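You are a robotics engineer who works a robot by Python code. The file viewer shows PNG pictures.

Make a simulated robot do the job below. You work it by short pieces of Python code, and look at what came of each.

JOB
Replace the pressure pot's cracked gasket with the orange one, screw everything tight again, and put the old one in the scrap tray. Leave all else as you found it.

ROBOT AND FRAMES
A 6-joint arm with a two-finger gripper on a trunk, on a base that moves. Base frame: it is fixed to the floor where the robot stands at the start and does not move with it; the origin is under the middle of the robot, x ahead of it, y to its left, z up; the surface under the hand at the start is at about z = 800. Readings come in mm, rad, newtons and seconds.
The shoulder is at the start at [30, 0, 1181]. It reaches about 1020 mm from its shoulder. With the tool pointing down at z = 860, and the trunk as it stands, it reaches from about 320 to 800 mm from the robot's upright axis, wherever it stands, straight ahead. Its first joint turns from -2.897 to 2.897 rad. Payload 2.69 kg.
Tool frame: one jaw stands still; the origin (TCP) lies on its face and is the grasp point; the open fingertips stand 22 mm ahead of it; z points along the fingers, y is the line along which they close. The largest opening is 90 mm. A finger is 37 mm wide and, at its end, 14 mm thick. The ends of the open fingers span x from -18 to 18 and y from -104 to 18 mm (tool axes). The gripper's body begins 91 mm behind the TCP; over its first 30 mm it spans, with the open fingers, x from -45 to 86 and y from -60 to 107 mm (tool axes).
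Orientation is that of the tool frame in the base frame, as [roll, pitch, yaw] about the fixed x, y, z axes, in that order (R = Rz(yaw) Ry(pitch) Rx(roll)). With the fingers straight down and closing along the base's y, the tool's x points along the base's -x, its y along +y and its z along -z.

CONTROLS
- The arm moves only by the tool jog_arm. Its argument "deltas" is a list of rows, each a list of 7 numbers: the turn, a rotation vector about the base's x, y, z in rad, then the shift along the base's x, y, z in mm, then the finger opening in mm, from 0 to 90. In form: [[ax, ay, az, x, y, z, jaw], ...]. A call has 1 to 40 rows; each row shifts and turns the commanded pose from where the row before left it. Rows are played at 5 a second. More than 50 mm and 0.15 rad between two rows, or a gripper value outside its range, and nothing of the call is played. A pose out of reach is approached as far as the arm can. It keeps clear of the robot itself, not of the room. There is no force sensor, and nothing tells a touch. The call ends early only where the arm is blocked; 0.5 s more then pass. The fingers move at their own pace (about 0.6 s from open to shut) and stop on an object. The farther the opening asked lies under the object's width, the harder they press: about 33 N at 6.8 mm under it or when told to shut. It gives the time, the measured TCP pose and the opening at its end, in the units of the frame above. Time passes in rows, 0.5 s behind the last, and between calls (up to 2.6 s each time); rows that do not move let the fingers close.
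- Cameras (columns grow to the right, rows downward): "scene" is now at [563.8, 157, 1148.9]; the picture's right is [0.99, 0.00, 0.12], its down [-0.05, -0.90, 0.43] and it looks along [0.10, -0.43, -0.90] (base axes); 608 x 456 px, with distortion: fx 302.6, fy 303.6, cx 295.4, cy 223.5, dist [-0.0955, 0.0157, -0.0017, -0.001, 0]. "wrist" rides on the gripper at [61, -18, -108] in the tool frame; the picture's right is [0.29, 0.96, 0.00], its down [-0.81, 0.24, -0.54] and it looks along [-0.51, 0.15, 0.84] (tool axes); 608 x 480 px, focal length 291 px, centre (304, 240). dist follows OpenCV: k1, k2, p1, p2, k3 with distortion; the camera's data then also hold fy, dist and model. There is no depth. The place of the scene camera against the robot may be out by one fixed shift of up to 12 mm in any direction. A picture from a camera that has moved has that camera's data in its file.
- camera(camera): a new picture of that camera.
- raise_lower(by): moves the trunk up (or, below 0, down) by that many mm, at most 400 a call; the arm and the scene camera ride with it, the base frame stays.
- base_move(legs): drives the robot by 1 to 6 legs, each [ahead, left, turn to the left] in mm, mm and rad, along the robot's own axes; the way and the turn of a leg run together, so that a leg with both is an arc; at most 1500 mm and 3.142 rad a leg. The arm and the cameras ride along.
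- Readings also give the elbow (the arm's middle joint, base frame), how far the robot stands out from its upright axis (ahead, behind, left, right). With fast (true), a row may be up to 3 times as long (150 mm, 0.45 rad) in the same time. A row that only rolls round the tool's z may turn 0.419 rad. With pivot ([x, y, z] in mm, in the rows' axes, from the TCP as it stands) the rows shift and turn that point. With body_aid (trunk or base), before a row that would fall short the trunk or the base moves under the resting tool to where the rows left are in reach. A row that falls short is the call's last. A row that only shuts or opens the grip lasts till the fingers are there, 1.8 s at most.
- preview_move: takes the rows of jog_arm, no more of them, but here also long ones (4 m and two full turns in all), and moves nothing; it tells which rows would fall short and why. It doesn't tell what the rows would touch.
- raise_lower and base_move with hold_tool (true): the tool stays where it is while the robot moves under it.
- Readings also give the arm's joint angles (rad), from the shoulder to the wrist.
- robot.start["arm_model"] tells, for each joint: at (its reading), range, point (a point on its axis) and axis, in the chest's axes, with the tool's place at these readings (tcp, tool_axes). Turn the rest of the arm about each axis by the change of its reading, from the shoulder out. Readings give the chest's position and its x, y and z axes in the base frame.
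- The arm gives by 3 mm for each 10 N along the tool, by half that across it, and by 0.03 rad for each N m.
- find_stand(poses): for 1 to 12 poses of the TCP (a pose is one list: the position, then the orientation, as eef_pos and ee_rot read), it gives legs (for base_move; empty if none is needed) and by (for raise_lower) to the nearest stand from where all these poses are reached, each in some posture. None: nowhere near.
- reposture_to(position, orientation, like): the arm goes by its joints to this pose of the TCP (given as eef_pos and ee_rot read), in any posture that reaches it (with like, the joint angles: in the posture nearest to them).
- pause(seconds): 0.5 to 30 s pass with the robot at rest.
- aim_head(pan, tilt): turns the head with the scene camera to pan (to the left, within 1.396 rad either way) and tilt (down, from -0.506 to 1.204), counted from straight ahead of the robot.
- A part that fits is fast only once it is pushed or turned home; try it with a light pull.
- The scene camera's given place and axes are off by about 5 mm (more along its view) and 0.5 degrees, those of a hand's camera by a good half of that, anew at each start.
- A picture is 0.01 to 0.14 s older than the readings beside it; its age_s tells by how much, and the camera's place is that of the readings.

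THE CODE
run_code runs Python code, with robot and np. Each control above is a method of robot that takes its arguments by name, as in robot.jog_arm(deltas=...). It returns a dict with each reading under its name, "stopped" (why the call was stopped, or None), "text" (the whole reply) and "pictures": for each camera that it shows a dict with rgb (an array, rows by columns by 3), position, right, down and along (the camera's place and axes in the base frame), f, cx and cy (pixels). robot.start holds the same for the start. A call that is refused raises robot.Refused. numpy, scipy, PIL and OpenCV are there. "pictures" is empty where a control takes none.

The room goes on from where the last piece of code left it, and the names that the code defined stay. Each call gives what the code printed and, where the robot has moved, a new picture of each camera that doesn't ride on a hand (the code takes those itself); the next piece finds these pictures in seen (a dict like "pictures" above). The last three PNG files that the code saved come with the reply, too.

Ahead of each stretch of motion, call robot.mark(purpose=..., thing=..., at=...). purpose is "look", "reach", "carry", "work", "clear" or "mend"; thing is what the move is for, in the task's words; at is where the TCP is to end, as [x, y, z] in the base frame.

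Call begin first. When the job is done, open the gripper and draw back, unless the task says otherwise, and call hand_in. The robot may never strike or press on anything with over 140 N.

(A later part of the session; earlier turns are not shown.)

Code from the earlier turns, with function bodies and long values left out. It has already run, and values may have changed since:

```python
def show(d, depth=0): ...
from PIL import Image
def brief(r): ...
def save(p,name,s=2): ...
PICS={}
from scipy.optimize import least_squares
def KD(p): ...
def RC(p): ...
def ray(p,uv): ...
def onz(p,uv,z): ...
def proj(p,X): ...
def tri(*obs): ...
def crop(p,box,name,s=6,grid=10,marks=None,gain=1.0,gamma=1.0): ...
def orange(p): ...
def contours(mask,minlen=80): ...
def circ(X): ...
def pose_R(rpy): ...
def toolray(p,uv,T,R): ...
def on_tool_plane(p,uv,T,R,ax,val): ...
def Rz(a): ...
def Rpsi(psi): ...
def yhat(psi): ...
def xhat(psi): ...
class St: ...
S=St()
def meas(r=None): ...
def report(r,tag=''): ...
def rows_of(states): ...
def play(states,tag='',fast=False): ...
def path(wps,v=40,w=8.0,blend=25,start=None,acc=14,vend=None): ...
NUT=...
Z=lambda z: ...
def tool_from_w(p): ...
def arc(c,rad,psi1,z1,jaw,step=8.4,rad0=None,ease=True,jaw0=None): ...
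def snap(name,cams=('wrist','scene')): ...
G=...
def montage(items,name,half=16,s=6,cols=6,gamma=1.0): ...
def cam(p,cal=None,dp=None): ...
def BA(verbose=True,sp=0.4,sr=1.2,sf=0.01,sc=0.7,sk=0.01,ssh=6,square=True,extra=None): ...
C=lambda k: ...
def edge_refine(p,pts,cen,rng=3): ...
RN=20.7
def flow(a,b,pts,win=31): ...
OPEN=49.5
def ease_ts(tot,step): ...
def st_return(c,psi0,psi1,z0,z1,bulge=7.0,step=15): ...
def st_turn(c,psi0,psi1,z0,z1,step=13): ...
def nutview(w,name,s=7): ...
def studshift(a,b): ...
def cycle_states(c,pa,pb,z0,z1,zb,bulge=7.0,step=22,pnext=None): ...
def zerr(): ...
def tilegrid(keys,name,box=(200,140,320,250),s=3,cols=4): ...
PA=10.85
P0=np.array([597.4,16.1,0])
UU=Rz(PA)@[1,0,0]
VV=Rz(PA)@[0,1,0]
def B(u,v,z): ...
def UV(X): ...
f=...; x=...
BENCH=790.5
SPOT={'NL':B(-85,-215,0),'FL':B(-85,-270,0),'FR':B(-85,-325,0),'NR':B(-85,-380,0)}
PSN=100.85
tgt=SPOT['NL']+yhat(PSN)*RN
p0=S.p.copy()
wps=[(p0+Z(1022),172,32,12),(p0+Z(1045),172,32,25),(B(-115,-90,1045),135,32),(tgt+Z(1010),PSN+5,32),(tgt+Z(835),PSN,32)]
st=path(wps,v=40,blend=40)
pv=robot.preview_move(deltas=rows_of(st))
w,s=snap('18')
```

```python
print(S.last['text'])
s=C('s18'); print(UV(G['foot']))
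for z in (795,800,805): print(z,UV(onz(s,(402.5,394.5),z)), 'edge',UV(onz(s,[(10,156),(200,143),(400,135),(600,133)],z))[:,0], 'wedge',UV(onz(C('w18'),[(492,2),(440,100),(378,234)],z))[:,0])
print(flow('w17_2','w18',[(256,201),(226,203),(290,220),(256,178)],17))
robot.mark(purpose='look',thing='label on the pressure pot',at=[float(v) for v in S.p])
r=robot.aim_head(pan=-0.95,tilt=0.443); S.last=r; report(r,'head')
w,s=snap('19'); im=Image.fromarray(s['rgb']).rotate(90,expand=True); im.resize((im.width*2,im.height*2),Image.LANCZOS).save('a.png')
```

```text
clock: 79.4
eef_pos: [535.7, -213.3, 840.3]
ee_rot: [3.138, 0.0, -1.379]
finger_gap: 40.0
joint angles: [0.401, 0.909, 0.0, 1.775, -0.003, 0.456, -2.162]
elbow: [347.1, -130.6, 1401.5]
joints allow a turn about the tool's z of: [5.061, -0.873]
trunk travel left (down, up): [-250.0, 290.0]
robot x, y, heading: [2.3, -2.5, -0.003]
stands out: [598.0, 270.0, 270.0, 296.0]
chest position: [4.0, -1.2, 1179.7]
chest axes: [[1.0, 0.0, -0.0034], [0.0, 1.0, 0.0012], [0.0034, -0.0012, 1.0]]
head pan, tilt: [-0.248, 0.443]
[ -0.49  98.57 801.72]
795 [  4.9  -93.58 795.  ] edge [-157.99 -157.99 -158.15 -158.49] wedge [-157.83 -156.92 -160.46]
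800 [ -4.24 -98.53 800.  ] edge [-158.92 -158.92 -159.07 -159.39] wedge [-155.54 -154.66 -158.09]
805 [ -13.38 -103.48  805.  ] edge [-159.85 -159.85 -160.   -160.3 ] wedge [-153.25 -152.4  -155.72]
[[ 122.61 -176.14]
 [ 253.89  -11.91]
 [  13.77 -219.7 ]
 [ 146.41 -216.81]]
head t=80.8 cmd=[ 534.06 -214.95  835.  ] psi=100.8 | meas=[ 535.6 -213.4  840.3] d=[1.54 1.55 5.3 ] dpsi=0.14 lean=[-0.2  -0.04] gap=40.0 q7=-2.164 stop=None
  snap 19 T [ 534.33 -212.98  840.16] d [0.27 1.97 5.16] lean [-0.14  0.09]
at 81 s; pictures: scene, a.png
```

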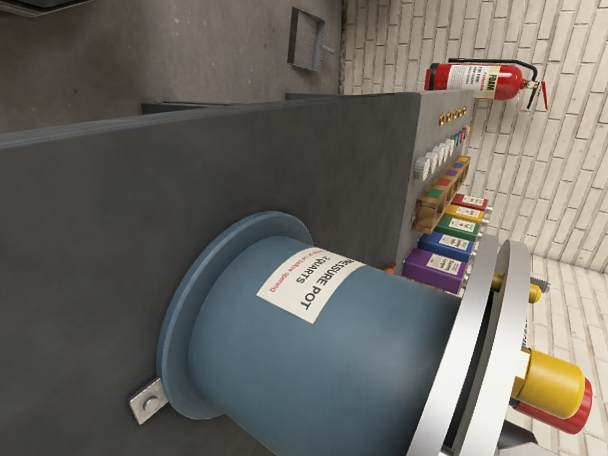

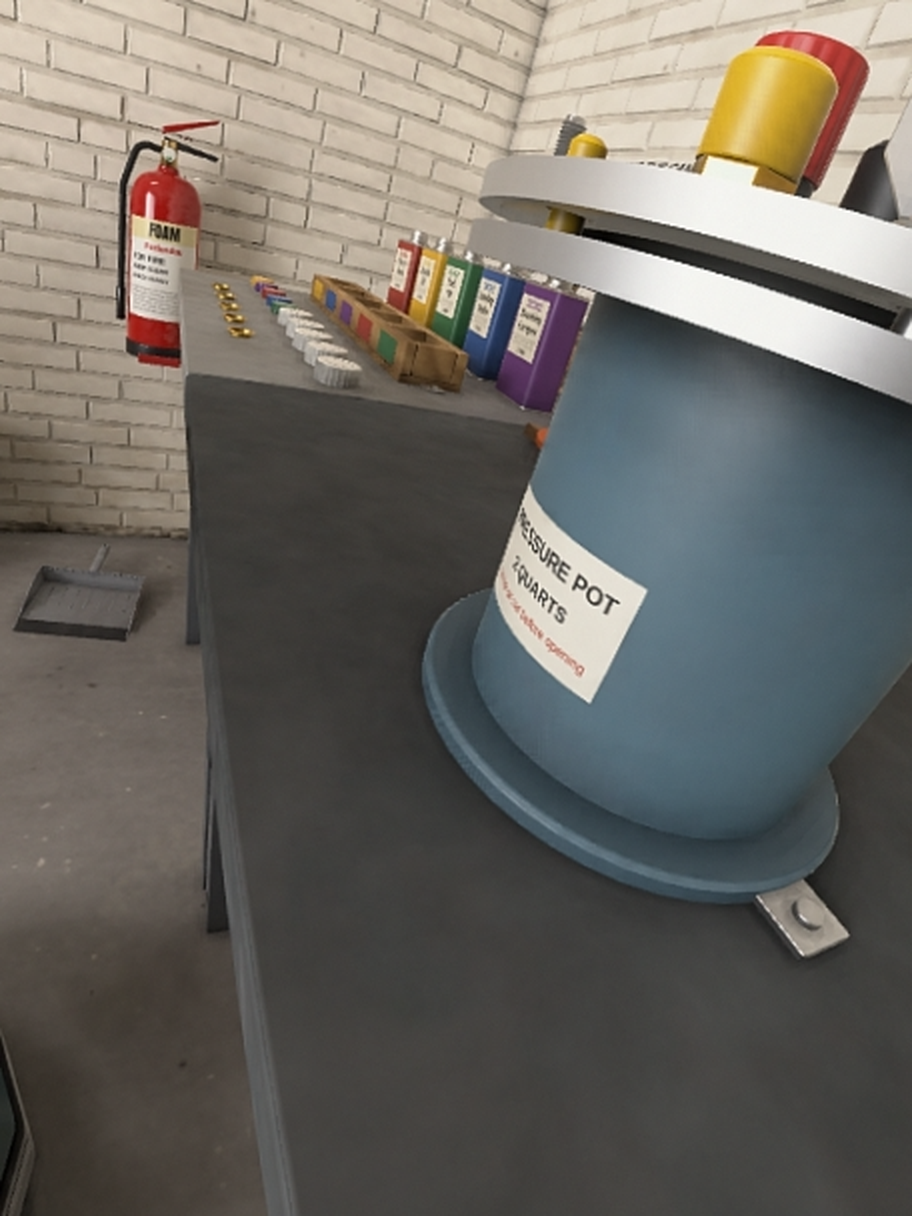

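```python
im=crop(PICS['s19'],(250,240,375,330),None,s=8,grid=0).rotate(110,expand=True); im.save('b.png')
crop(PICS['w4'],(100,290,170,350),'c.png',s=10,grid=0)
def where():
    w=robot.camera(camera='wrist')['pictures']['wrist']; T,_=tool_from_w(w)
    return 0.5*(T+np.array(S.last['eef_pos'])-Z(0.9))
def sync():
    T=where(); print('  sync',T-S.p); S.p=T
sync()
robot.mark(purpose='carry',thing='near left wing nut',at=[float(v) for v in tgt+Z(820)])
play(path([(np.r_[S.p[:2],819.5],PSN,32)],v=8,acc=6),'set')
w,s=snap('20'); crop(w,(170,130,350,260),'a.png',s=6)
```

```text
sync [0.9  1.76 4.78]
set t=81.8 cmd=[ 534.97 -213.19  819.5 ] psi=100.8 | meas=[ 534.7 -214.8  823.2] d=[-0.27 -1.61  3.7 ] dpsi=0.25 lean=[-0.07 -0.13] gap=40.0 q7=-2.166 stop=None
  snap 20 T [ 534.74 -214.97  821.41] d [-0.23 -1.78  1.91] lean [0.05 0.14]
at 82 s; pictures: scene, b.png, c.png, a.png
```

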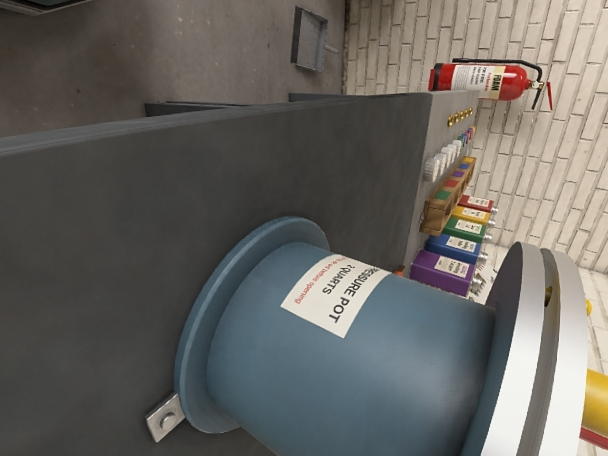

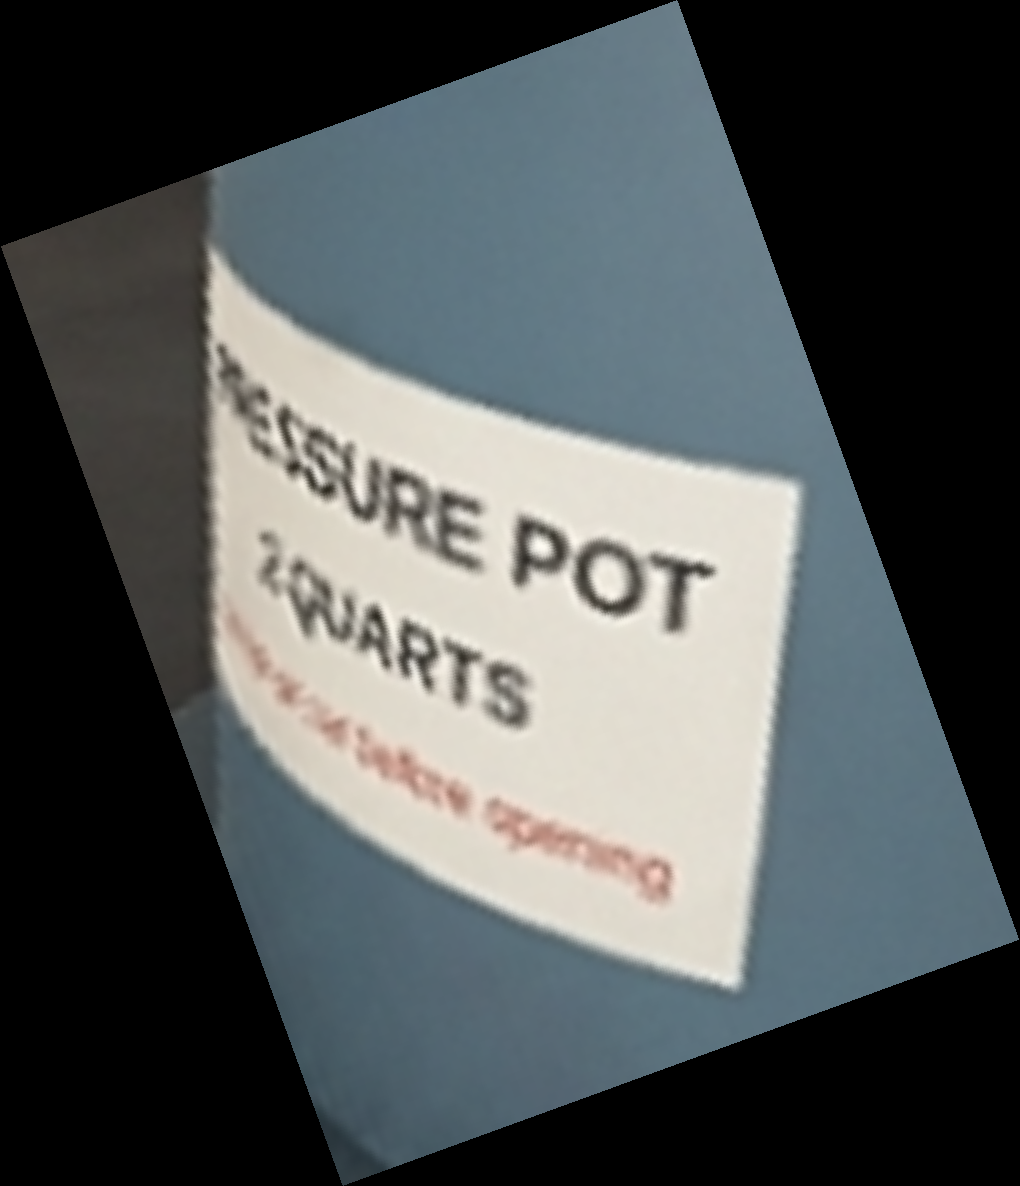

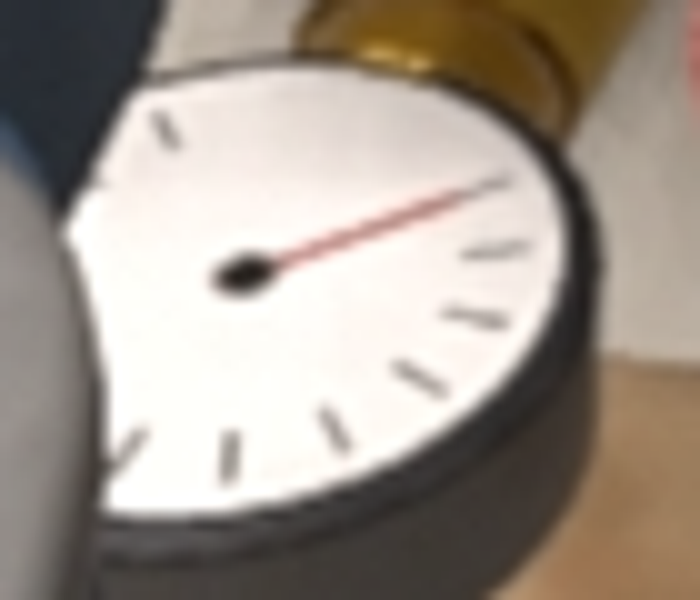

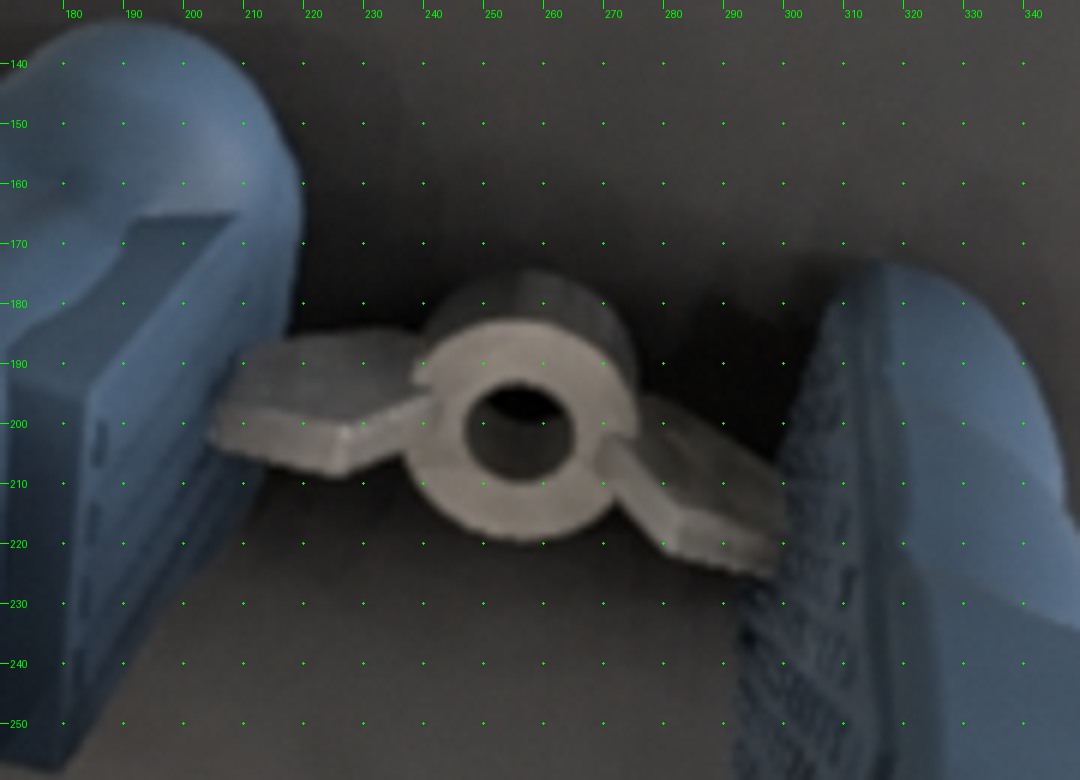

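```python
robot.mark(purpose='clear',thing='near left wing nut',at=[float(v) for v in S.p+yhat(PSN)*3.5+Z(2)])
p=S.p.copy()
play([(p+Z(1),PSN,OPEN),(p+Z(1.5)+yhat(PSN)*1.5,PSN,51),(p+Z(2)+yhat(PSN)*4,PSN,51)],'release')
w,s=snap('21'); crop(w,(170,130,350,260),'a.png',s=6)
def ring(c,r,n=60,ax='z'):
    a=np.linspace(0,2*np.pi,n,endpoint=False)
    if ax=='z': return np.array(c)+r*np.c_[np.cos(a),np.sin(a),0*a]
    return np.array(c)+r*(np.outer(np.cos(a),VV)+np.outer(np.sin(a),[0,0,1]))
print({k:UV(G[k]) for k in ['hub','red','blue','yel','knob']})
M=np.r_[ring(B(49.5,0,1001.6),21,ax='u'),ring(B(66.5,0,1001.6),21,ax='u'),ring(G['red'],17),ring(B(0,-52.4,992),17),ring(B(0,0,991),13.5),ring(B(0,0,974),13.5)]
crop(PICS['s0'],(260,230,460,400),'b.png',s=6,marks=proj(C('s0'),M))
crop(PICS['w0'],(80,140,290,300),'c.png',s=6,marks=proj(C('w0'),M))
```

```text
release t=82.7 cmd=[ 531.04 -213.94  821.5 ] psi=100.8 | meas=[ 534.  -215.1  822.5] d=[ 2.96 -1.16  1.  ] dpsi=-0.03 lean=[-0.03 -0.01] gap=51.3 q7=-2.169 stop=None
  snap 21 T [ 533.33 -216.25  821.53] d [ 2.29 -2.31  0.03] lean [ 0.08 -0.03]
{'hub': array([  48.97,   -0.24, 1001.6 ]), 'red': array([   0.  ,   51.9 , 1017.77]), 'blue': array([  -0.11,  -52.38, 1017.37]), 'yel': array([-55.01,  -0.25, 991.43]), 'knob': array([  0.31,   0.31, 994.05])}
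at 83 s; pictures: scene, a.png, b.png, c.png
```

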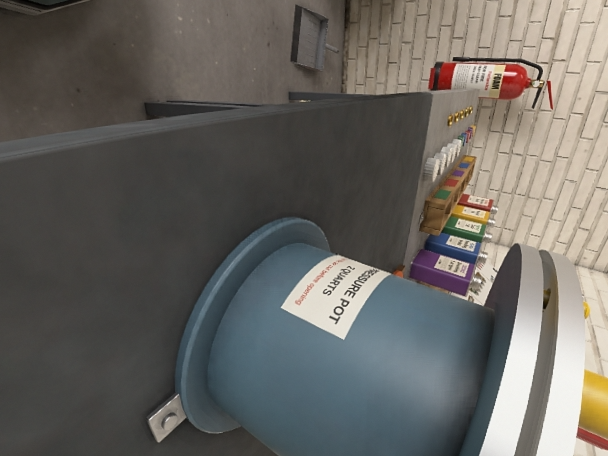

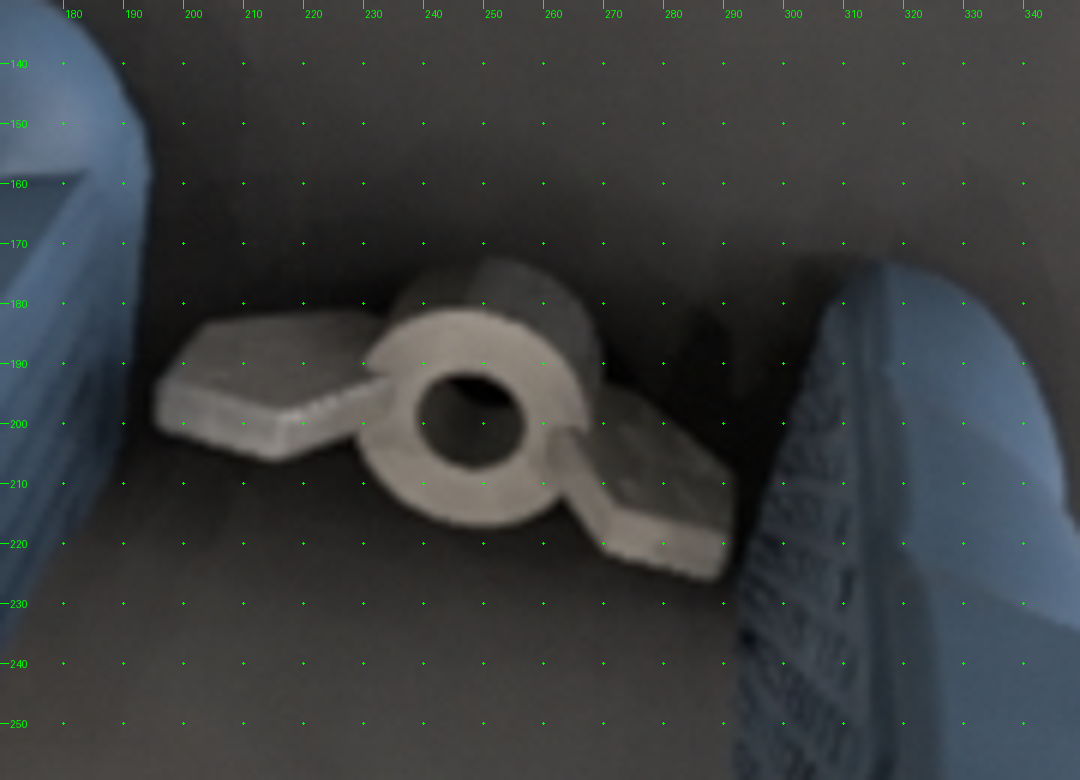

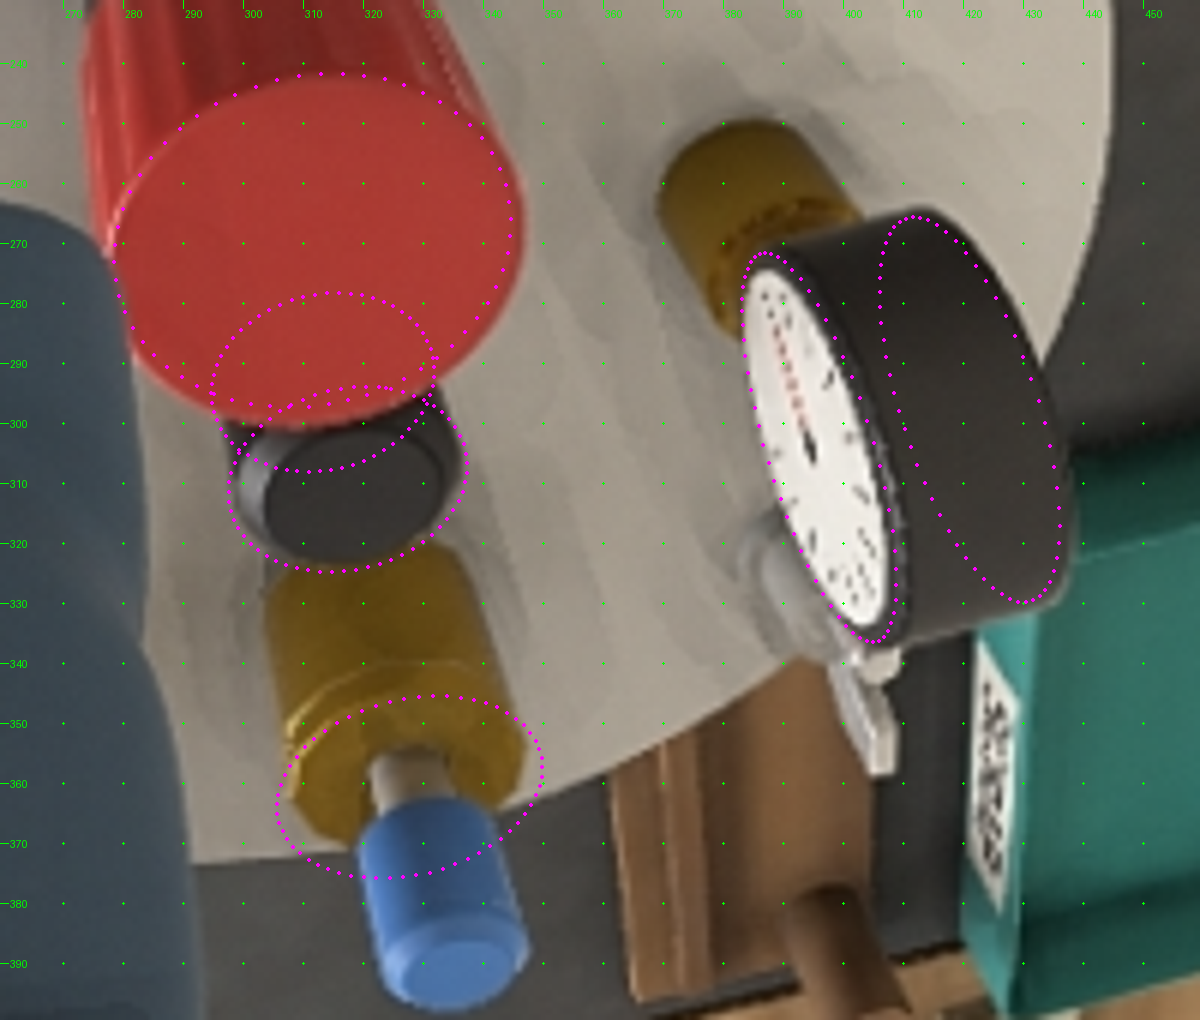

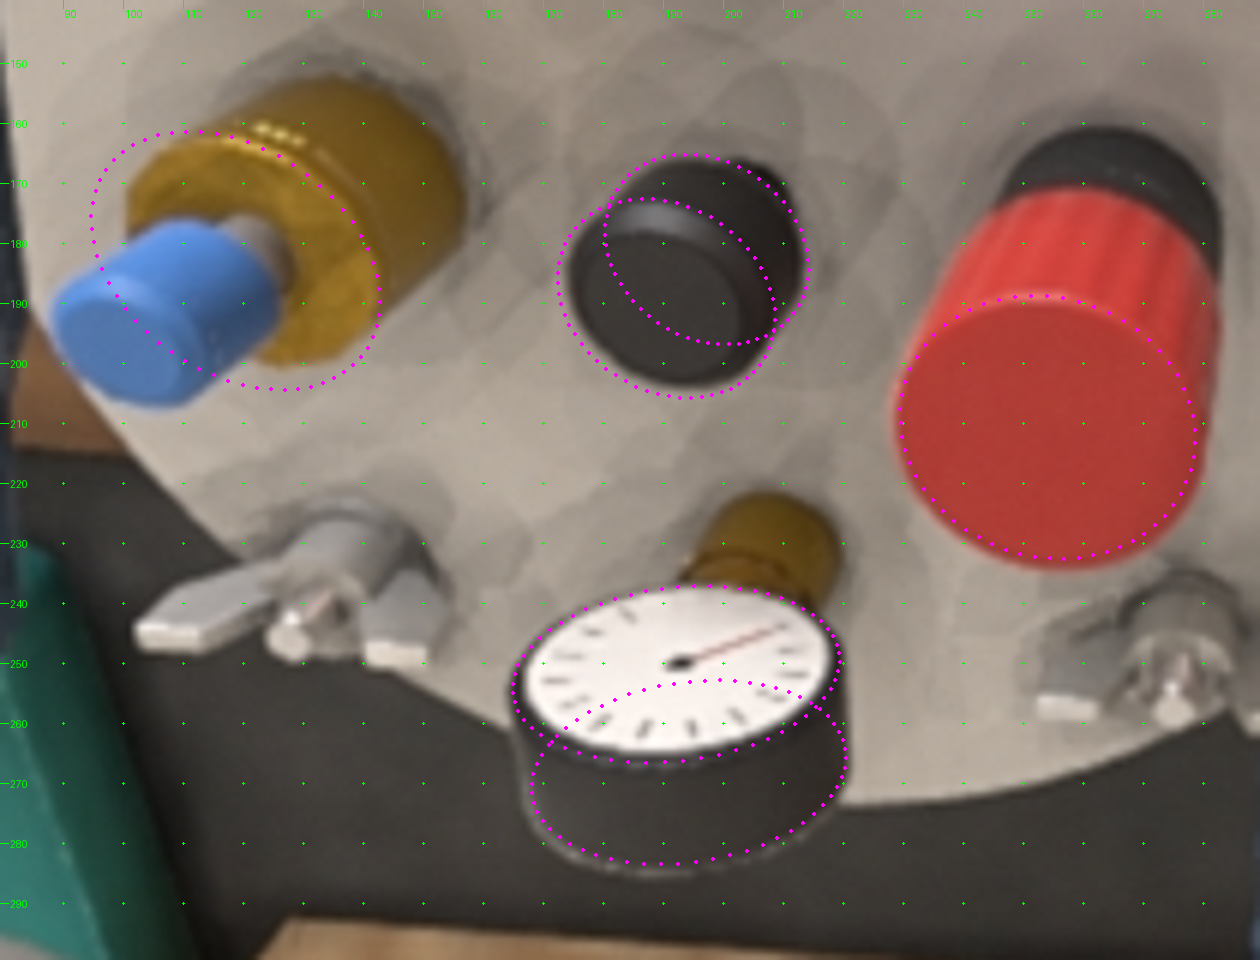

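```python
def nutpos(w,uv,ztop): return onz(cam(w),uv,ztop)
REST={}
REST['NL']=nutpos(PICS['w21'],(248,199.3),BENCH+1.5+11.5); print(REST['NL'],UV(REST['NL']))
def finger_pts(g):
    P=[]
    for z in np.arange(22,-60,-4.):
        t=13 if z>-26 else 19
        P+=[(x,y,z) for x,y in [(-18,0),(18,0),(-18,t-3),(18,t-3),(-15,t),(15,t),(0,t),(-8,t),(8,t)]]
        k=np.clip((z+80)/100,0,1); yo=-np.interp(z,[-60,-45,-8,5,22],[70,70,76,79,77])+(56-g)*k; yi=-52+(56-g)*k-6*k
        P+=[(x,y,z) for x,y in [(-16,yi),(16,yi),(-16,yo+5),(16,yo+5),(-11,yo),(11,yo),(0,yo)]]
    return np.array(P)
def clearance(p,psi,g,knob=True):
    Q=UV(np.array(p)+finger_pts(g)@Rpsi(psi).T); d={}
    def cyl(u,v,r,zt):
        a=np.hypot(Q[:,0]-u,Q[:,1]-v)-r; b=Q[:,2]-zt; return np.where((a>0)&(b>0),np.hypot(a,b),np.maximum(a,b)).min()
    d['red']=cyl(0,52,17.5,1018);d['yel']=cyl(-55,0,14,991.5);d['gland']=cyl(0,-52.4,15.5,988);d['blue']=cyl(0,-52.4,9,1017.5);d['stem']=cyl(58,0,10,985)
    a=np.hypot(Q[:,1],Q[:,2]-1001.6)-22;b=abs(Q[:,0]-58)-9.2; d['gauge']=np.where((a>0)&(b>0),np.hypot(a,b),np.maximum(a,b)).min()
    k=min(d,key=d.get); return round(float(d[k]),1),k
for n in ['NL','FL','FR','NR']:
    c_=NUT[n]; az=np.degrees(np.arctan2(c_[1],c_[0]-30)); print(n,'az',round(az,1),'shut, full turn',min(clearance(c_+yhat(a)*RN+Z(988),a,41) for a in range(-180,180,4)))
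    for hi in range(20,181,20):
        res=[min(clearance(p,a,j if j>41 else 41) for p,a,j in cycle_states(c_,hi,hi-180,988,988,0,bulge=b,step=6)) for b in (0,4,7)]
        print('   ',hi-180,hi,res)
```

```text
[ 557.45 -210.6   803.5 ] [ -81.91 -215.12  803.5 ]
NL az 8.0 shut, full turn (4.2, 'red')
    -160 20 [(1.4, 'yel'), (1.0, 'red'), (-1.7, 'red')]
    -140 40 [(2.1, 'yel'), (1.7, 'red'), (-0.6, 'red')]
    -120 60 [(3.4, 'red'), (2.9, 'red'), (1.5, 'red')]
    -100 80 [(-2.2, 'red'), (-2.2, 'red'), (-2.2, 'red')]
    -80 100 [(-2.7, 'red'), (-2.7, 'red'), (-2.7, 'red')]
    -60 120 [(0.8, 'red'), (1.4, 'red'), (1.6, 'red')]
    -40 140 [(0.8, 'red'), (2.3, 'red'), (3.5, 'red')]
    -20 160 [(0.9, 'red'), (3.5, 'red'), (4.2, 'red')]
    0 180 [(0.8, 'red'), (3.7, 'yel'), (3.8, 'yel')]
FL az 8.6 shut, full turn (-1.1, 'gauge')
    -160 20 [(-3.9, 'gauge'), (-3.9, 'gauge'), (-3.9, 'gauge')]
    -140 40 [(-2.8, 'gauge'), (-2.3, 'gauge'), (-1.9, 'gauge')]
    -120 60 [(-2.9, 'gauge'), (-1.3, 'gauge'), (-1.1, 'gauge')]
    -100 80 [(-2.8, 'gauge'), (-1.1, 'gauge'), (-1.1, 'gauge')]
    -80 100 [(-2.8, 'gauge'), (-1.1, 'gauge'), (-1.1, 'gauge')]
    -60 120 [(-2.9, 'gauge'), (-1.1, 'gauge'), (-1.1, 'gauge')]
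    -40 140 [(-2.8, 'gauge'), (-1.7, 'gauge'), (-1.1, 'gauge')]
    -20 160 [(-2.8, 'gauge'), (-2.7, 'gauge'), (-2.5, 'gauge')]
    0 180 [(-2.9, 'gauge'), (-2.4, 'gauge'), (-2.3, 'gauge')]
FR az -3.3 shut, full turn (-1.0, 'gauge')
    -160 20 [(-2.7, 'gauge'), (-2.6, 'gauge'), (-2.6, 'gauge')]
    -140 40 [(-2.4, 'gauge'), (-2.4, 'gauge'), (-2.4, 'gauge')]
    -120 60 [(2.1, 'gauge'), (-0.3, 'gauge'), (-2.2, 'gauge')]
    -100 80 [(1.5, 'gland'), (-0.8, 'gauge'), (-3.0, 'gauge')]
    -80 100 [(1.1, 'gland'), (-0.9, 'gauge'), (-2.9, 'gauge')]
    -60 120 [(2.1, 'gauge'), (-0.9, 'gauge'), (-3.1, 'gauge')]
    -40 140 [(2.1, 'gauge'), (-0.7, 'gauge'), (-2.6, 'gauge')]
    -20 160 [(2.1, 'gauge'), (0.2, 'gauge'), (-1.3, 'gauge')]
    0 180 [(-2.6, 'gauge'), (-2.6, 'gauge'), (-2.6, 'gauge')]
NR az -6.9 shut, full turn (6.1, 'gland')
    -160 20 [(3.6, 'yel'), (3.6, 'yel'), (3.6, 'yel')]
    -140 40 [(12.4, 'gland'), (8.6, 'gland'), (5.8, 'gland')]
    -120 60 [(12.4, 'gland'), (8.9, 'gland'), (6.5, 'gland')]
    -100 80 [(7.8, 'gland'), (7.8, 'gland'), (6.9, 'yel')]
    -80 100 [(-0.7, 'gland'), (-0.7, 'gland'), (-0.7, 'gland')]
    -60 120 [(0.1, 'gland'), (0.1, 'gland'), (0.1, 'gland')]
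    -40 140 [(2.7, 'gland'), (3.0, 'gland'), (3.2, 'gland')]
    -20 160 [(2.8, 'gland'), (3.0, 'yel'), (3.0, 'yel')]
    0 180 [(1.4, 'yel'), (1.4, 'yel'), (1.4, 'yel')]
at 83 s; pictures: none, as the robot has not moved
```

```python
OPEN=47.5; RO=24.2
S.p=S.p+np.array([0.5,-1.0,-3.0])*0   # keep the running estimate
c=NUT['NR']; a0=PA
pre=c+yhat(a0)*RO
robot.mark(purpose='reach',thing='near right wing nut',at=[float(v) for v in c+yhat(a0)*RN+Z(987.5)])
p0=S.p*[1,1,0]
wps=[(p0+Z(860),PSN,51,20),(p0+Z(1000),80,50),(B(-72,-110,1045),30,OPEN+2),(pre+Z(1035),a0,OPEN+2),(pre+Z(1014),a0,OPEN+2,20)]
st=path(wps,v=45,w=8.4,blend=40); print(len(st),min(clearance(p,a,j) for p,a,j in st))
play(st,'to NR')
w,s=snap('22'); sync(); crop(w,(140,90,350,280),'a.png',s=5,marks=[proj(cam(w),G['NR'])])
```

```text
16 (15.6, 'yel')
to NR t=86.9 cmd=[ 539.84  -38.13 1014.  ] psi=10.8 | meas=[ 541.1  -41.6 1012.5] d=[ 1.26 -3.47 -1.5 ] dpsi=0.18 lean=[-0.26  0.16] gap=50.0 q7=-0.274 stop=None
  snap 22 T [ 539.84  -41.05 1010.59] d [ 0.   -2.92 -3.41] lean [-0.33  0.04]
  sync [ 0.63 -3.19 -2.9 ]
at 87 s; pictures: scene, a.png
```

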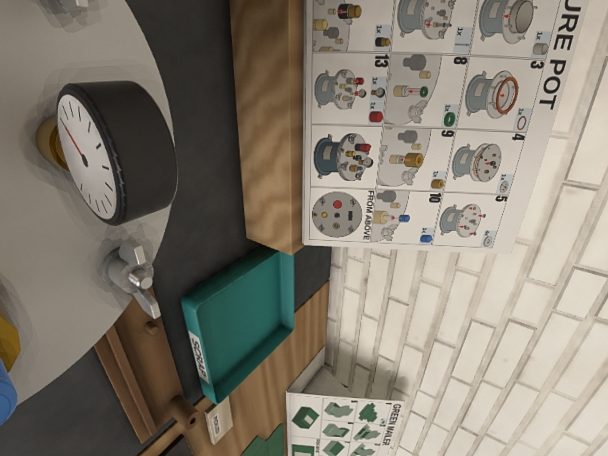

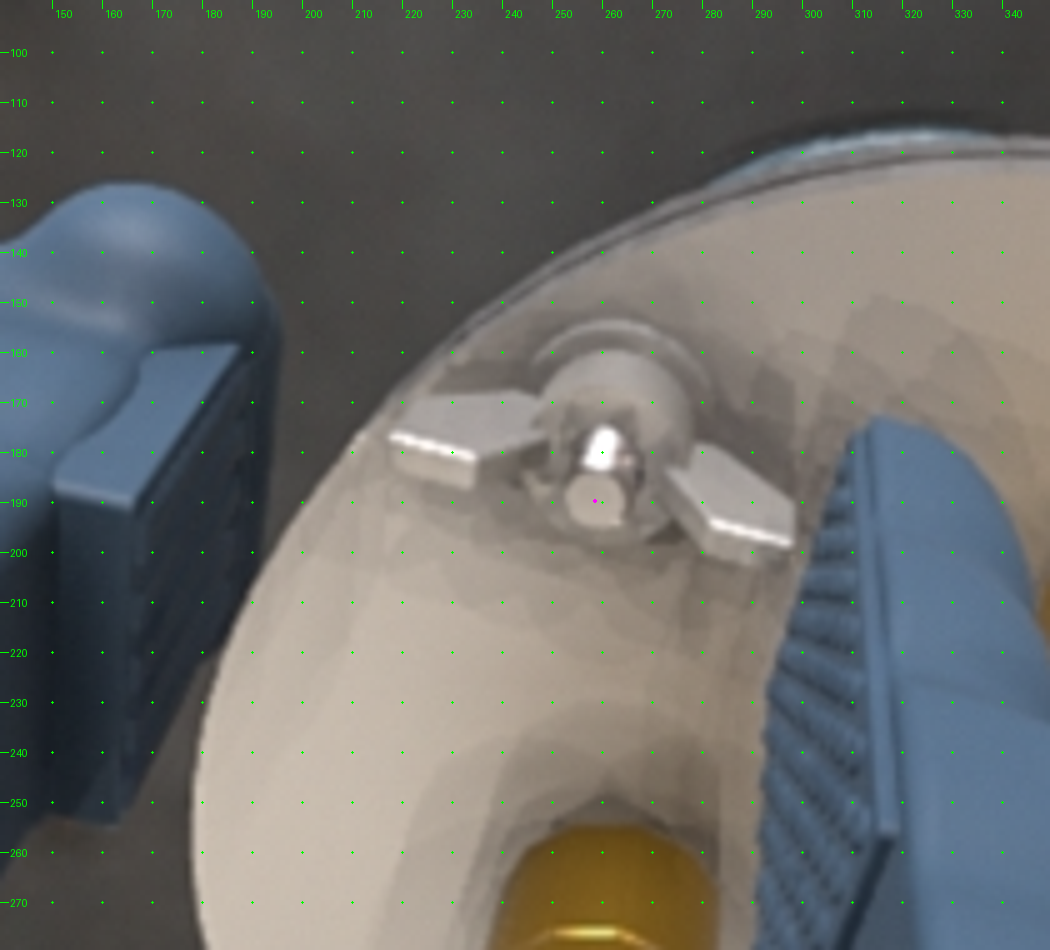

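```python
S.off=np.array([-2.0,-1.4,0.6])+[0.9,1.76,4.78]+[0.63,-3.19,-2.9]
MEANOFF=np.array([-1.7,-1.5,1.5])
def sync():
    T=where(); print('  sync',T-S.p,'off',S.off+T-S.p); S.off=S.off+T-S.p; S.p=T
def setoff(o):
    S.p=S.p-S.off+o; S.off=np.array(o,float)
PITCH=1.25/360
def first_states(c,a0,a1,z,zb=0,step=13):
    g=c+yhat(a0)*RN+Z(z)
    st=path([(c+yhat(a0)*(RO+0.5)+Z(z+14),a0,OPEN+2),(c+yhat(a0)*(RO-0.7)+Z(z),a0,OPEN)],v=14,acc=10,blend=5)
    st+=[(g,a0,OPEN-3),(g,a0,32),(g,a0,32)]
    ts=np.r_[0.02*70/abs(a1-a0),0.08*70/abs(a1-a0)]; rest=ts[-1]+(1-ts[-1])*ease_ts((a1-a0)*(1-ts[-1]),step)
    for t in np.r_[ts,rest]:
        a=a0+(a1-a0)*t; st.append((c+yhat(a)*RN+Z(z+(a-a0)*PITCH+zb*t),a,32))
    return st
def unscrew_cycles(n,lo,hi,turned,bulge,zt=987.5,maxc=9):
    c=NUT[n]; keys=[]
    for i in range(maxc):
        z0=zt+turned*PITCH; last=turned+(hi-lo)>1400
        play(cycle_states(c,hi,lo,z0,z0+180*PITCH,4.5 if last else 0,bulge=bulge),f'{n} {i}',fast=True); turned+=hi-lo
        k=f'{n}u{i}'; snap(k,('wrist',)); keys.append('w'+k); e=zerr(); print('   turned',turned,'zerr',round(e,1))
        if S.last['stopped'] or S.last['finger_gap']<38: print('CHECK'); break
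        if last and e>-1.8: print('free'); break
    return turned,keys
setoff(MEANOFF)
robot.mark(purpose='work',thing='near right wing nut',at=[float(v) for v in c+yhat(80)*RN+Z(997)])
play(first_states(c,PA,80,987.5),'NR first',fast=True); snap('NRf',('wrist',))
turned,keys=unscrew_cycles('NR',-100,80,80-PA,bulge=2,maxc=2)
tilegrid(['wNRf']+keys,'a.png',s=4,cols=3)
```

```text
NR first t=90.3 cmd=[524.01 -58.3  987.74] psi=80.0 | meas=[525.2 -58.  989. ] d=[1.19 0.3  1.26] dpsi=0.36 lean=[-0.04 -0.05] gap=40.8 q7=-1.518 stop=None
  snap NRf T [525.37 -58.39 988.03] d [ 1.36 -0.08  0.29] lean [0.15 0.05]
NR 0 t=96.3 cmd=[524.01 -58.3  988.37] psi=80.0 | meas=[525.2 -56.2 991.1] d=[1.19 2.1  2.73] dpsi=0.19 lean=[0.06 0.16] gap=40.8 q7=-1.522 stop=None
  snap NRu0 T [524.77 -56.77 991.  ] d [0.76 1.53 2.64] lean [0.38 0.31]
   turned 249.15 zerr 2.2
NR 1 t=102.2 cmd=[524.01 -58.3  988.99] psi=80.0 | meas=[525.2 -56.5 991.9] d=[1.19 1.8  2.91] dpsi=0.31 lean=[0.06 0.16] gap=40.8 q7=-1.524 stop=None
  snap NRu1 T [525.51 -55.71 991.58] d [1.5  2.59 2.59] lean [0.26 0.19]
   turned 429.15 zerr 2.3
at 102 s; pictures: scene, a.png
```

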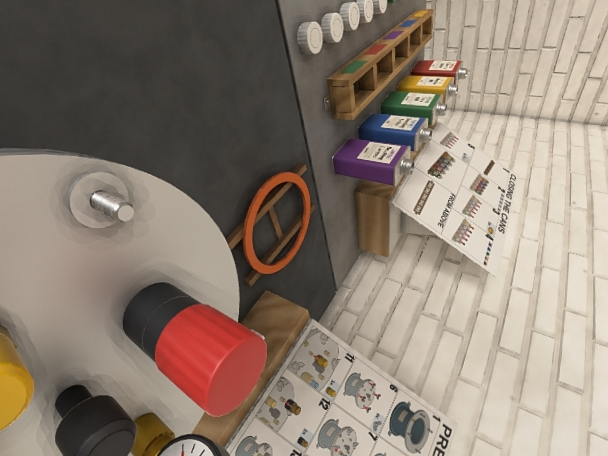

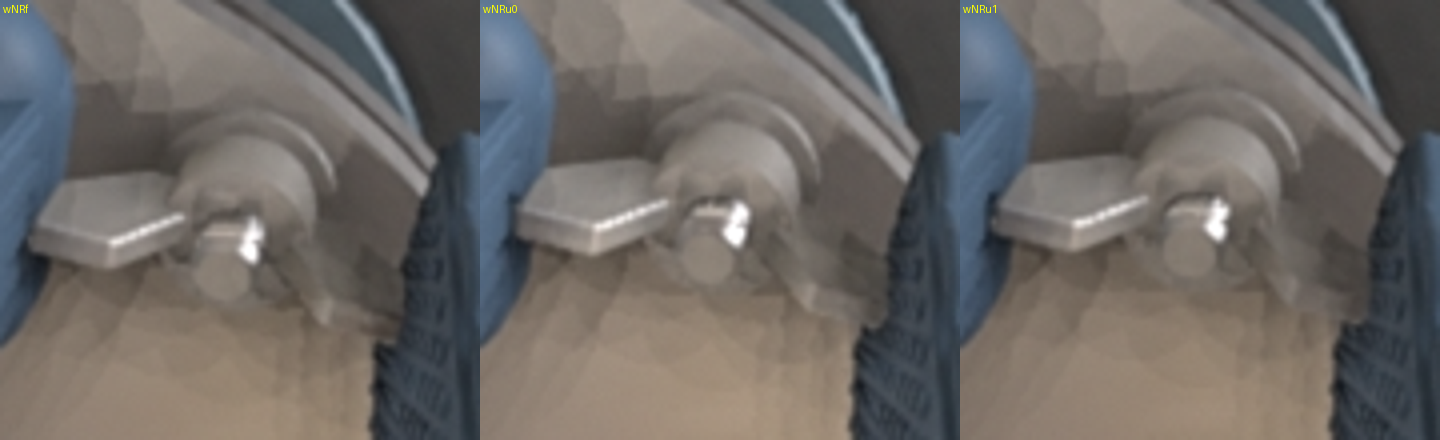

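```python
def unscrew_cycles(n,lo,hi,turned,bulge,zt=986.0,maxc=9,base=None,tag=''):
    c=NUT[n]; keys=[]; es=[] if base is None else [base]
    for i in range(maxc):
        z0=zt+turned*PITCH; last=turned+(hi-lo)>1425
        play(cycle_states(c,hi,lo,z0,z0+180*PITCH,5.5 if last else 0,bulge=bulge),f'{n} {i}',fast=True); turned+=hi-lo
        k=f'{n}u{tag}{i}'; snap(k,('wrist',)); keys.append('w'+k); e=zerr(); print('   turned',turned,'zerr',round(e,1))
        if S.last['stopped'] or S.last['finger_gap']<38: print('CHECK'); break
        if last: print('free' if e>np.mean(es)-2.7 else 'not free',np.mean(es)); break
        es.append(e)
    return turned,keys
turned,keys=unscrew_cycles('NR',-100,80,turned,bulge=2,tag='b')
tilegrid(keys,'a.png',s=4,cols=3)
```

```text
NR 0 t=107.8 cmd=[524.01 -58.3  988.12] psi=80.0 | meas=[524.7 -56.4 990.5] d=[0.69 1.9  2.38] dpsi=0.53 lean=[0.35 0.17] gap=40.8 q7=-1.529 stop=None
  snap NRub0 T [525.28 -56.27 991.54] d [1.27 2.04 3.42] lean [0.45 0.17]
   turned 609.15 zerr 2.5
NR 1 t=113.8 cmd=[524.01 -58.3  988.74] psi=80.0 | meas=[524.8 -56.4 990. ] d=[0.79 1.9  1.26] dpsi=0.48 lean=[-0.64  0.22] gap=40.5 q7=-1.525 stop=None
  snap NRub1 T [525.43 -56.43 988.99] d [1.43 1.87 0.25] lean [-0.49  0.29]
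   turned 789.15 zerr 0.3
NR 2 t=119.6 cmd=[524.01 -58.3  989.37] psi=80.0 | meas=[523.7 -56.8 992.4] d=[-0.31  1.5   3.03] dpsi=0.13 lean=[0.27 0.36] gap=40.7 q7=-1.527 stop=None
  snap NRub2 T [525.23 -58.66 990.95] d [ 1.22 -0.36  1.59] lean [0.43 0.36]
   turned 969.15 zerr 1.9
NR 3 t=125.7 cmd=[524.01 -58.3  989.99] psi=80.0 | meas=[525.4 -56.3 993.3] d=[1.39 2.   3.31] dpsi=0.53 lean=[-0.08  0.07] gap=40.7 q7=-1.522 stop=None
  snap NRub3 T [524.86 -57.12 993.01] d [0.85 1.19 3.02] lean [ 0.2  -0.06]
   turned 1149.15 zerr 2.7
NR 4 t=131.5 cmd=[524.01 -58.3  990.62] psi=80.0 | meas=[525.4 -56.  993.2] d=[1.39 2.3  2.58] dpsi=0.13 lean=[0.35 0.11] gap=40.7 q7=-1.525 stop=None
  snap NRub4 T [525.49 -57.21 992.86] d [1.48 1.1  2.24] lean [0.49 0.29]
   turned 1329.15 zerr 2.0
NR 5 t=137.5 cmd=[524.01 -58.3  996.74] psi=80.0 | meas=[ 524.1  -56.6 1000.6] d=[0.09 1.7  3.86] dpsi=0.25 lean=[-0.1  -0.04] gap=40.7 q7=-1.513 stop=None
  snap NRub5 T [525.16 -58.68 999.27] d [ 1.16 -0.38  2.53] lean [-0.   -0.11]
   turned 1509.15 zerr 2.7
free 1.8598897203018852
at 137 s; pictures: scene, a.png
```

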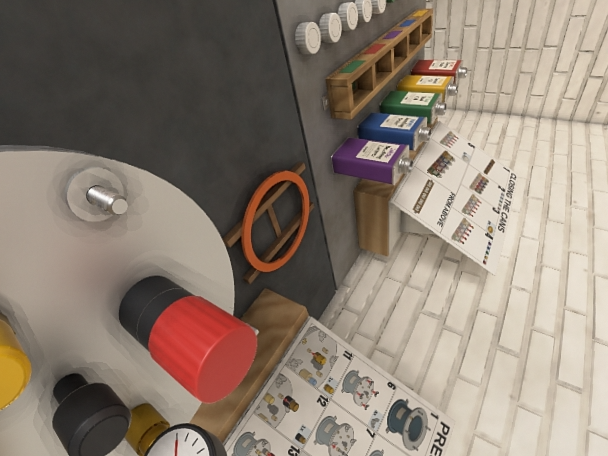

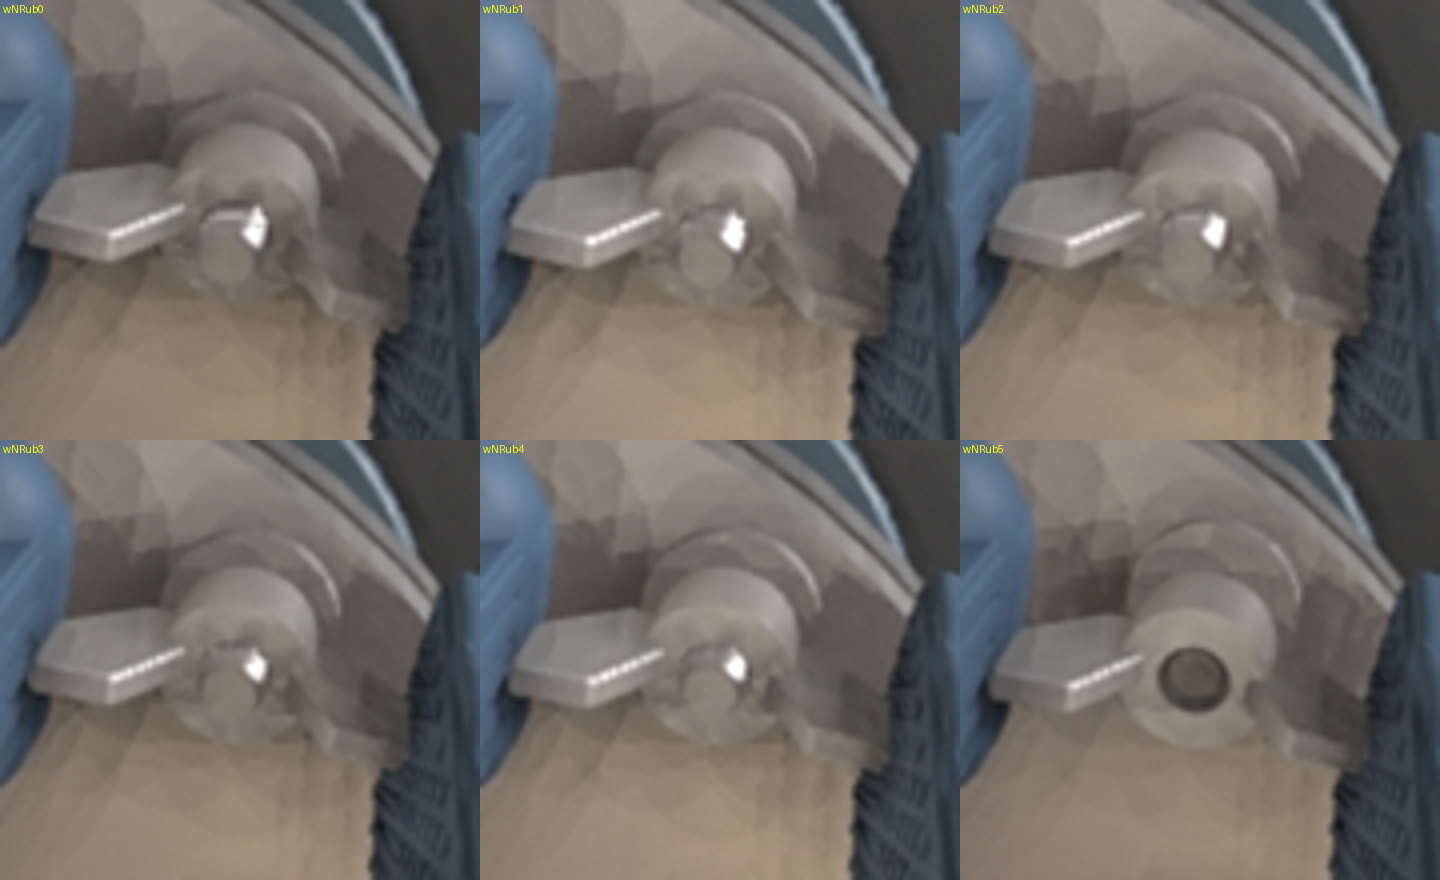

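```python
BOFF=np.array([-1.2,-0.5,4.3])
SPOT={'NR':B(-82,-272,0),'FR':B(-82,-329,0),'FL':B(-82,-386,0)}
NAME={'NL':'near left wing nut','NR':'near right wing nut','FR':'far right wing nut','FL':'far left wing nut'}
def park(n,via,zset=820.3):
    tgt=SPOT[n]+yhat(PSN)*RN
    robot.mark(purpose='carry',thing=NAME[n],at=[float(v) for v in tgt+Z(821.5)])
    p0=S.p*[1,1,0]; dB=BOFF-S.off
    wps=[(p0+Z(S.p[2]+18),S.psi,32,12)]+via+[(tgt+Z(900)-dB,PSN,32),(tgt+Z(835)-dB,PSN,32,25),(tgt+Z(zset)-dB,PSN,32,7)]
    st=path(wps,v=45,w=8.4,blend=30); print(len(st),min(clearance(p,a,41) for p,a,j in st))
    play(st,'park '+n); setoff(BOFF); T=where(); print('  at',T,T-S.p)
    return T
def let_go(n):
    robot.mark(purpose='clear',thing=NAME[n],at=[float(v) for v in S.p+yhat(PSN)*5+Z(2)])
    p=S.p.copy()
    play([(p+Z(1),PSN,OPEN),(p+Z(1.5)+yhat(PSN)*2,PSN,52),(p+Z(2)+yhat(PSN)*5,PSN,52)],'release')
    w,=snap('rest'+n,('wrist',)); return w
T=park('NR',[(S.p*[1,1,0]+Z(1040),80,32,25),(B(-100,-200,1030),92,32)])
if T[2]<823.5:
    w=let_go('NR'); crop(w,(60,100,400,300),'a.png',s=4)
```

```text
14 (13.7, 'gland')
park NR t=140.5 cmd=[ 547.24 -271.37  817.5 ] psi=100.8 | meas=[ 547.  -271.1  822.6] d=[-0.24  0.27  5.1 ] dpsi=0.08 lean=[0.35 0.18] gap=40.6 q7=-2.258 stop=None
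  at [ 547.04 -271.57  821.72] [-0.7  -1.2   1.42]
release t=142.0 cmd=[ 542.83 -271.31  822.3 ] psi=100.8 | meas=[ 542.6 -271.4  823.8] d=[-0.23 -0.09  1.5 ] dpsi=0.08 lean=[0.24 0.16] gap=51.8 q7=-2.26 stop=None
  snap restNR T [ 543.53 -272.68  822.38] d [ 0.71 -1.37  0.08] lean [0.22 0.29]
at 142 s; pictures: scene, a.png
```

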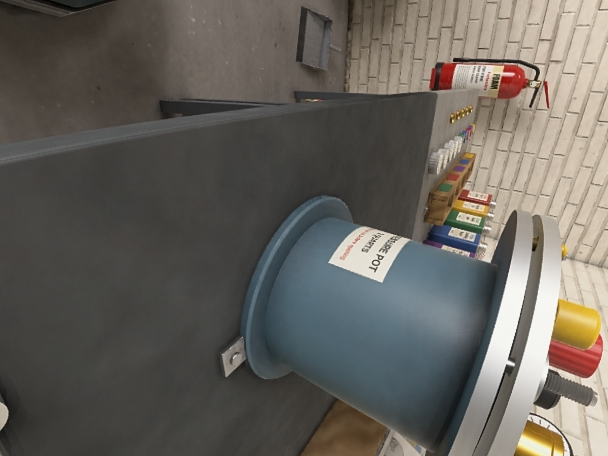

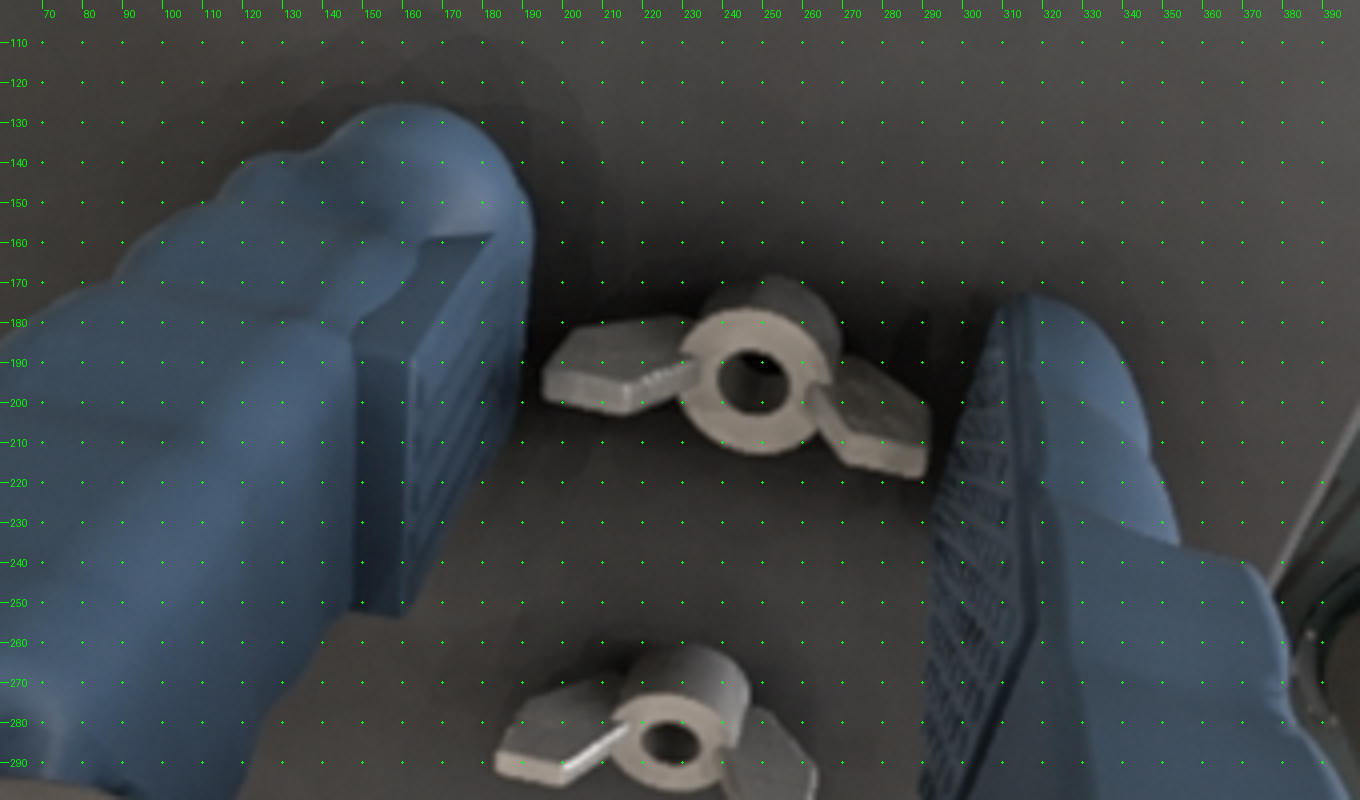

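```python
REST['NR']=nutpos(PICS['wrestNR'],(248,195),803.5); print(UV(REST['NR']),UV(nutpos(PICS['wrestNR'],(227,285.3),803.5)))
c=NUT['FR']; a0=PA
for b in (0,-3,-5): print(b,min(clearance(p,a,j if j>41 else 41) for p,a,j in cycle_states(c,150,-30,987,987,0,bulge=b,step=6)))
def to_nut(n,a0,via,zpre=1014,jaw=OPEN+2,rad=RO):
    c=NUT[n]; pre=c+yhat(a0)*rad
    robot.mark(purpose='reach',thing=NAME[n],at=[float(v) for v in c+yhat(a0)*RN+Z(987.5)])
    setoff(np.array([-0.8,-2.5,2.3])); p0=S.p*[1,1,0]
    wps=[(p0+Z(S.p[2]+38),S.psi,S.jaw,20)]+via+[(pre+Z(zpre+22),a0,jaw),(pre+Z(zpre),a0,jaw,20)]
    st=path(wps,v=45,w=8.4,blend=35); print(len(st),min(clearance(p,a,j) for p,a,j in st))
    play(st,'to '+n); w,s=snap('pre'+n); sync(); return w
w=to_nut('FR',a0,[(B(-40,-250,1000),75,50),(B(55,-110,1050),28,OPEN+2)])
crop(w,(140,90,420,300),'a.png',s=4,marks=[proj(cam(w),G['FR'])])
```

```text
[ -81.96 -274.06  803.5 ] [ -81.07 -214.83  803.5 ]
0 (1.8, 'gauge')
-3 (2.2, 'gauge')
-5 (2.4, 'gauge')
16 (7.5, 'gauge')
to FR t=145.7 cmd=[ 670.78  -13.08 1014.  ] psi=10.8 | meas=[ 670.   -11.3 1015.8] d=[-0.78  1.78  1.8 ] dpsi=0.01 lean=[0.1  0.11] gap=49.7 q7=-0.211 stop=None
  snap preFR T [ 670.36  -12.42 1014.73] d [-0.42  0.65  0.73] lean [0.12 0.02]
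  sync [-0.6   1.21  0.81] off [-1.4  -1.29  3.11]
at 146 s; pictures: scene, a.png
```

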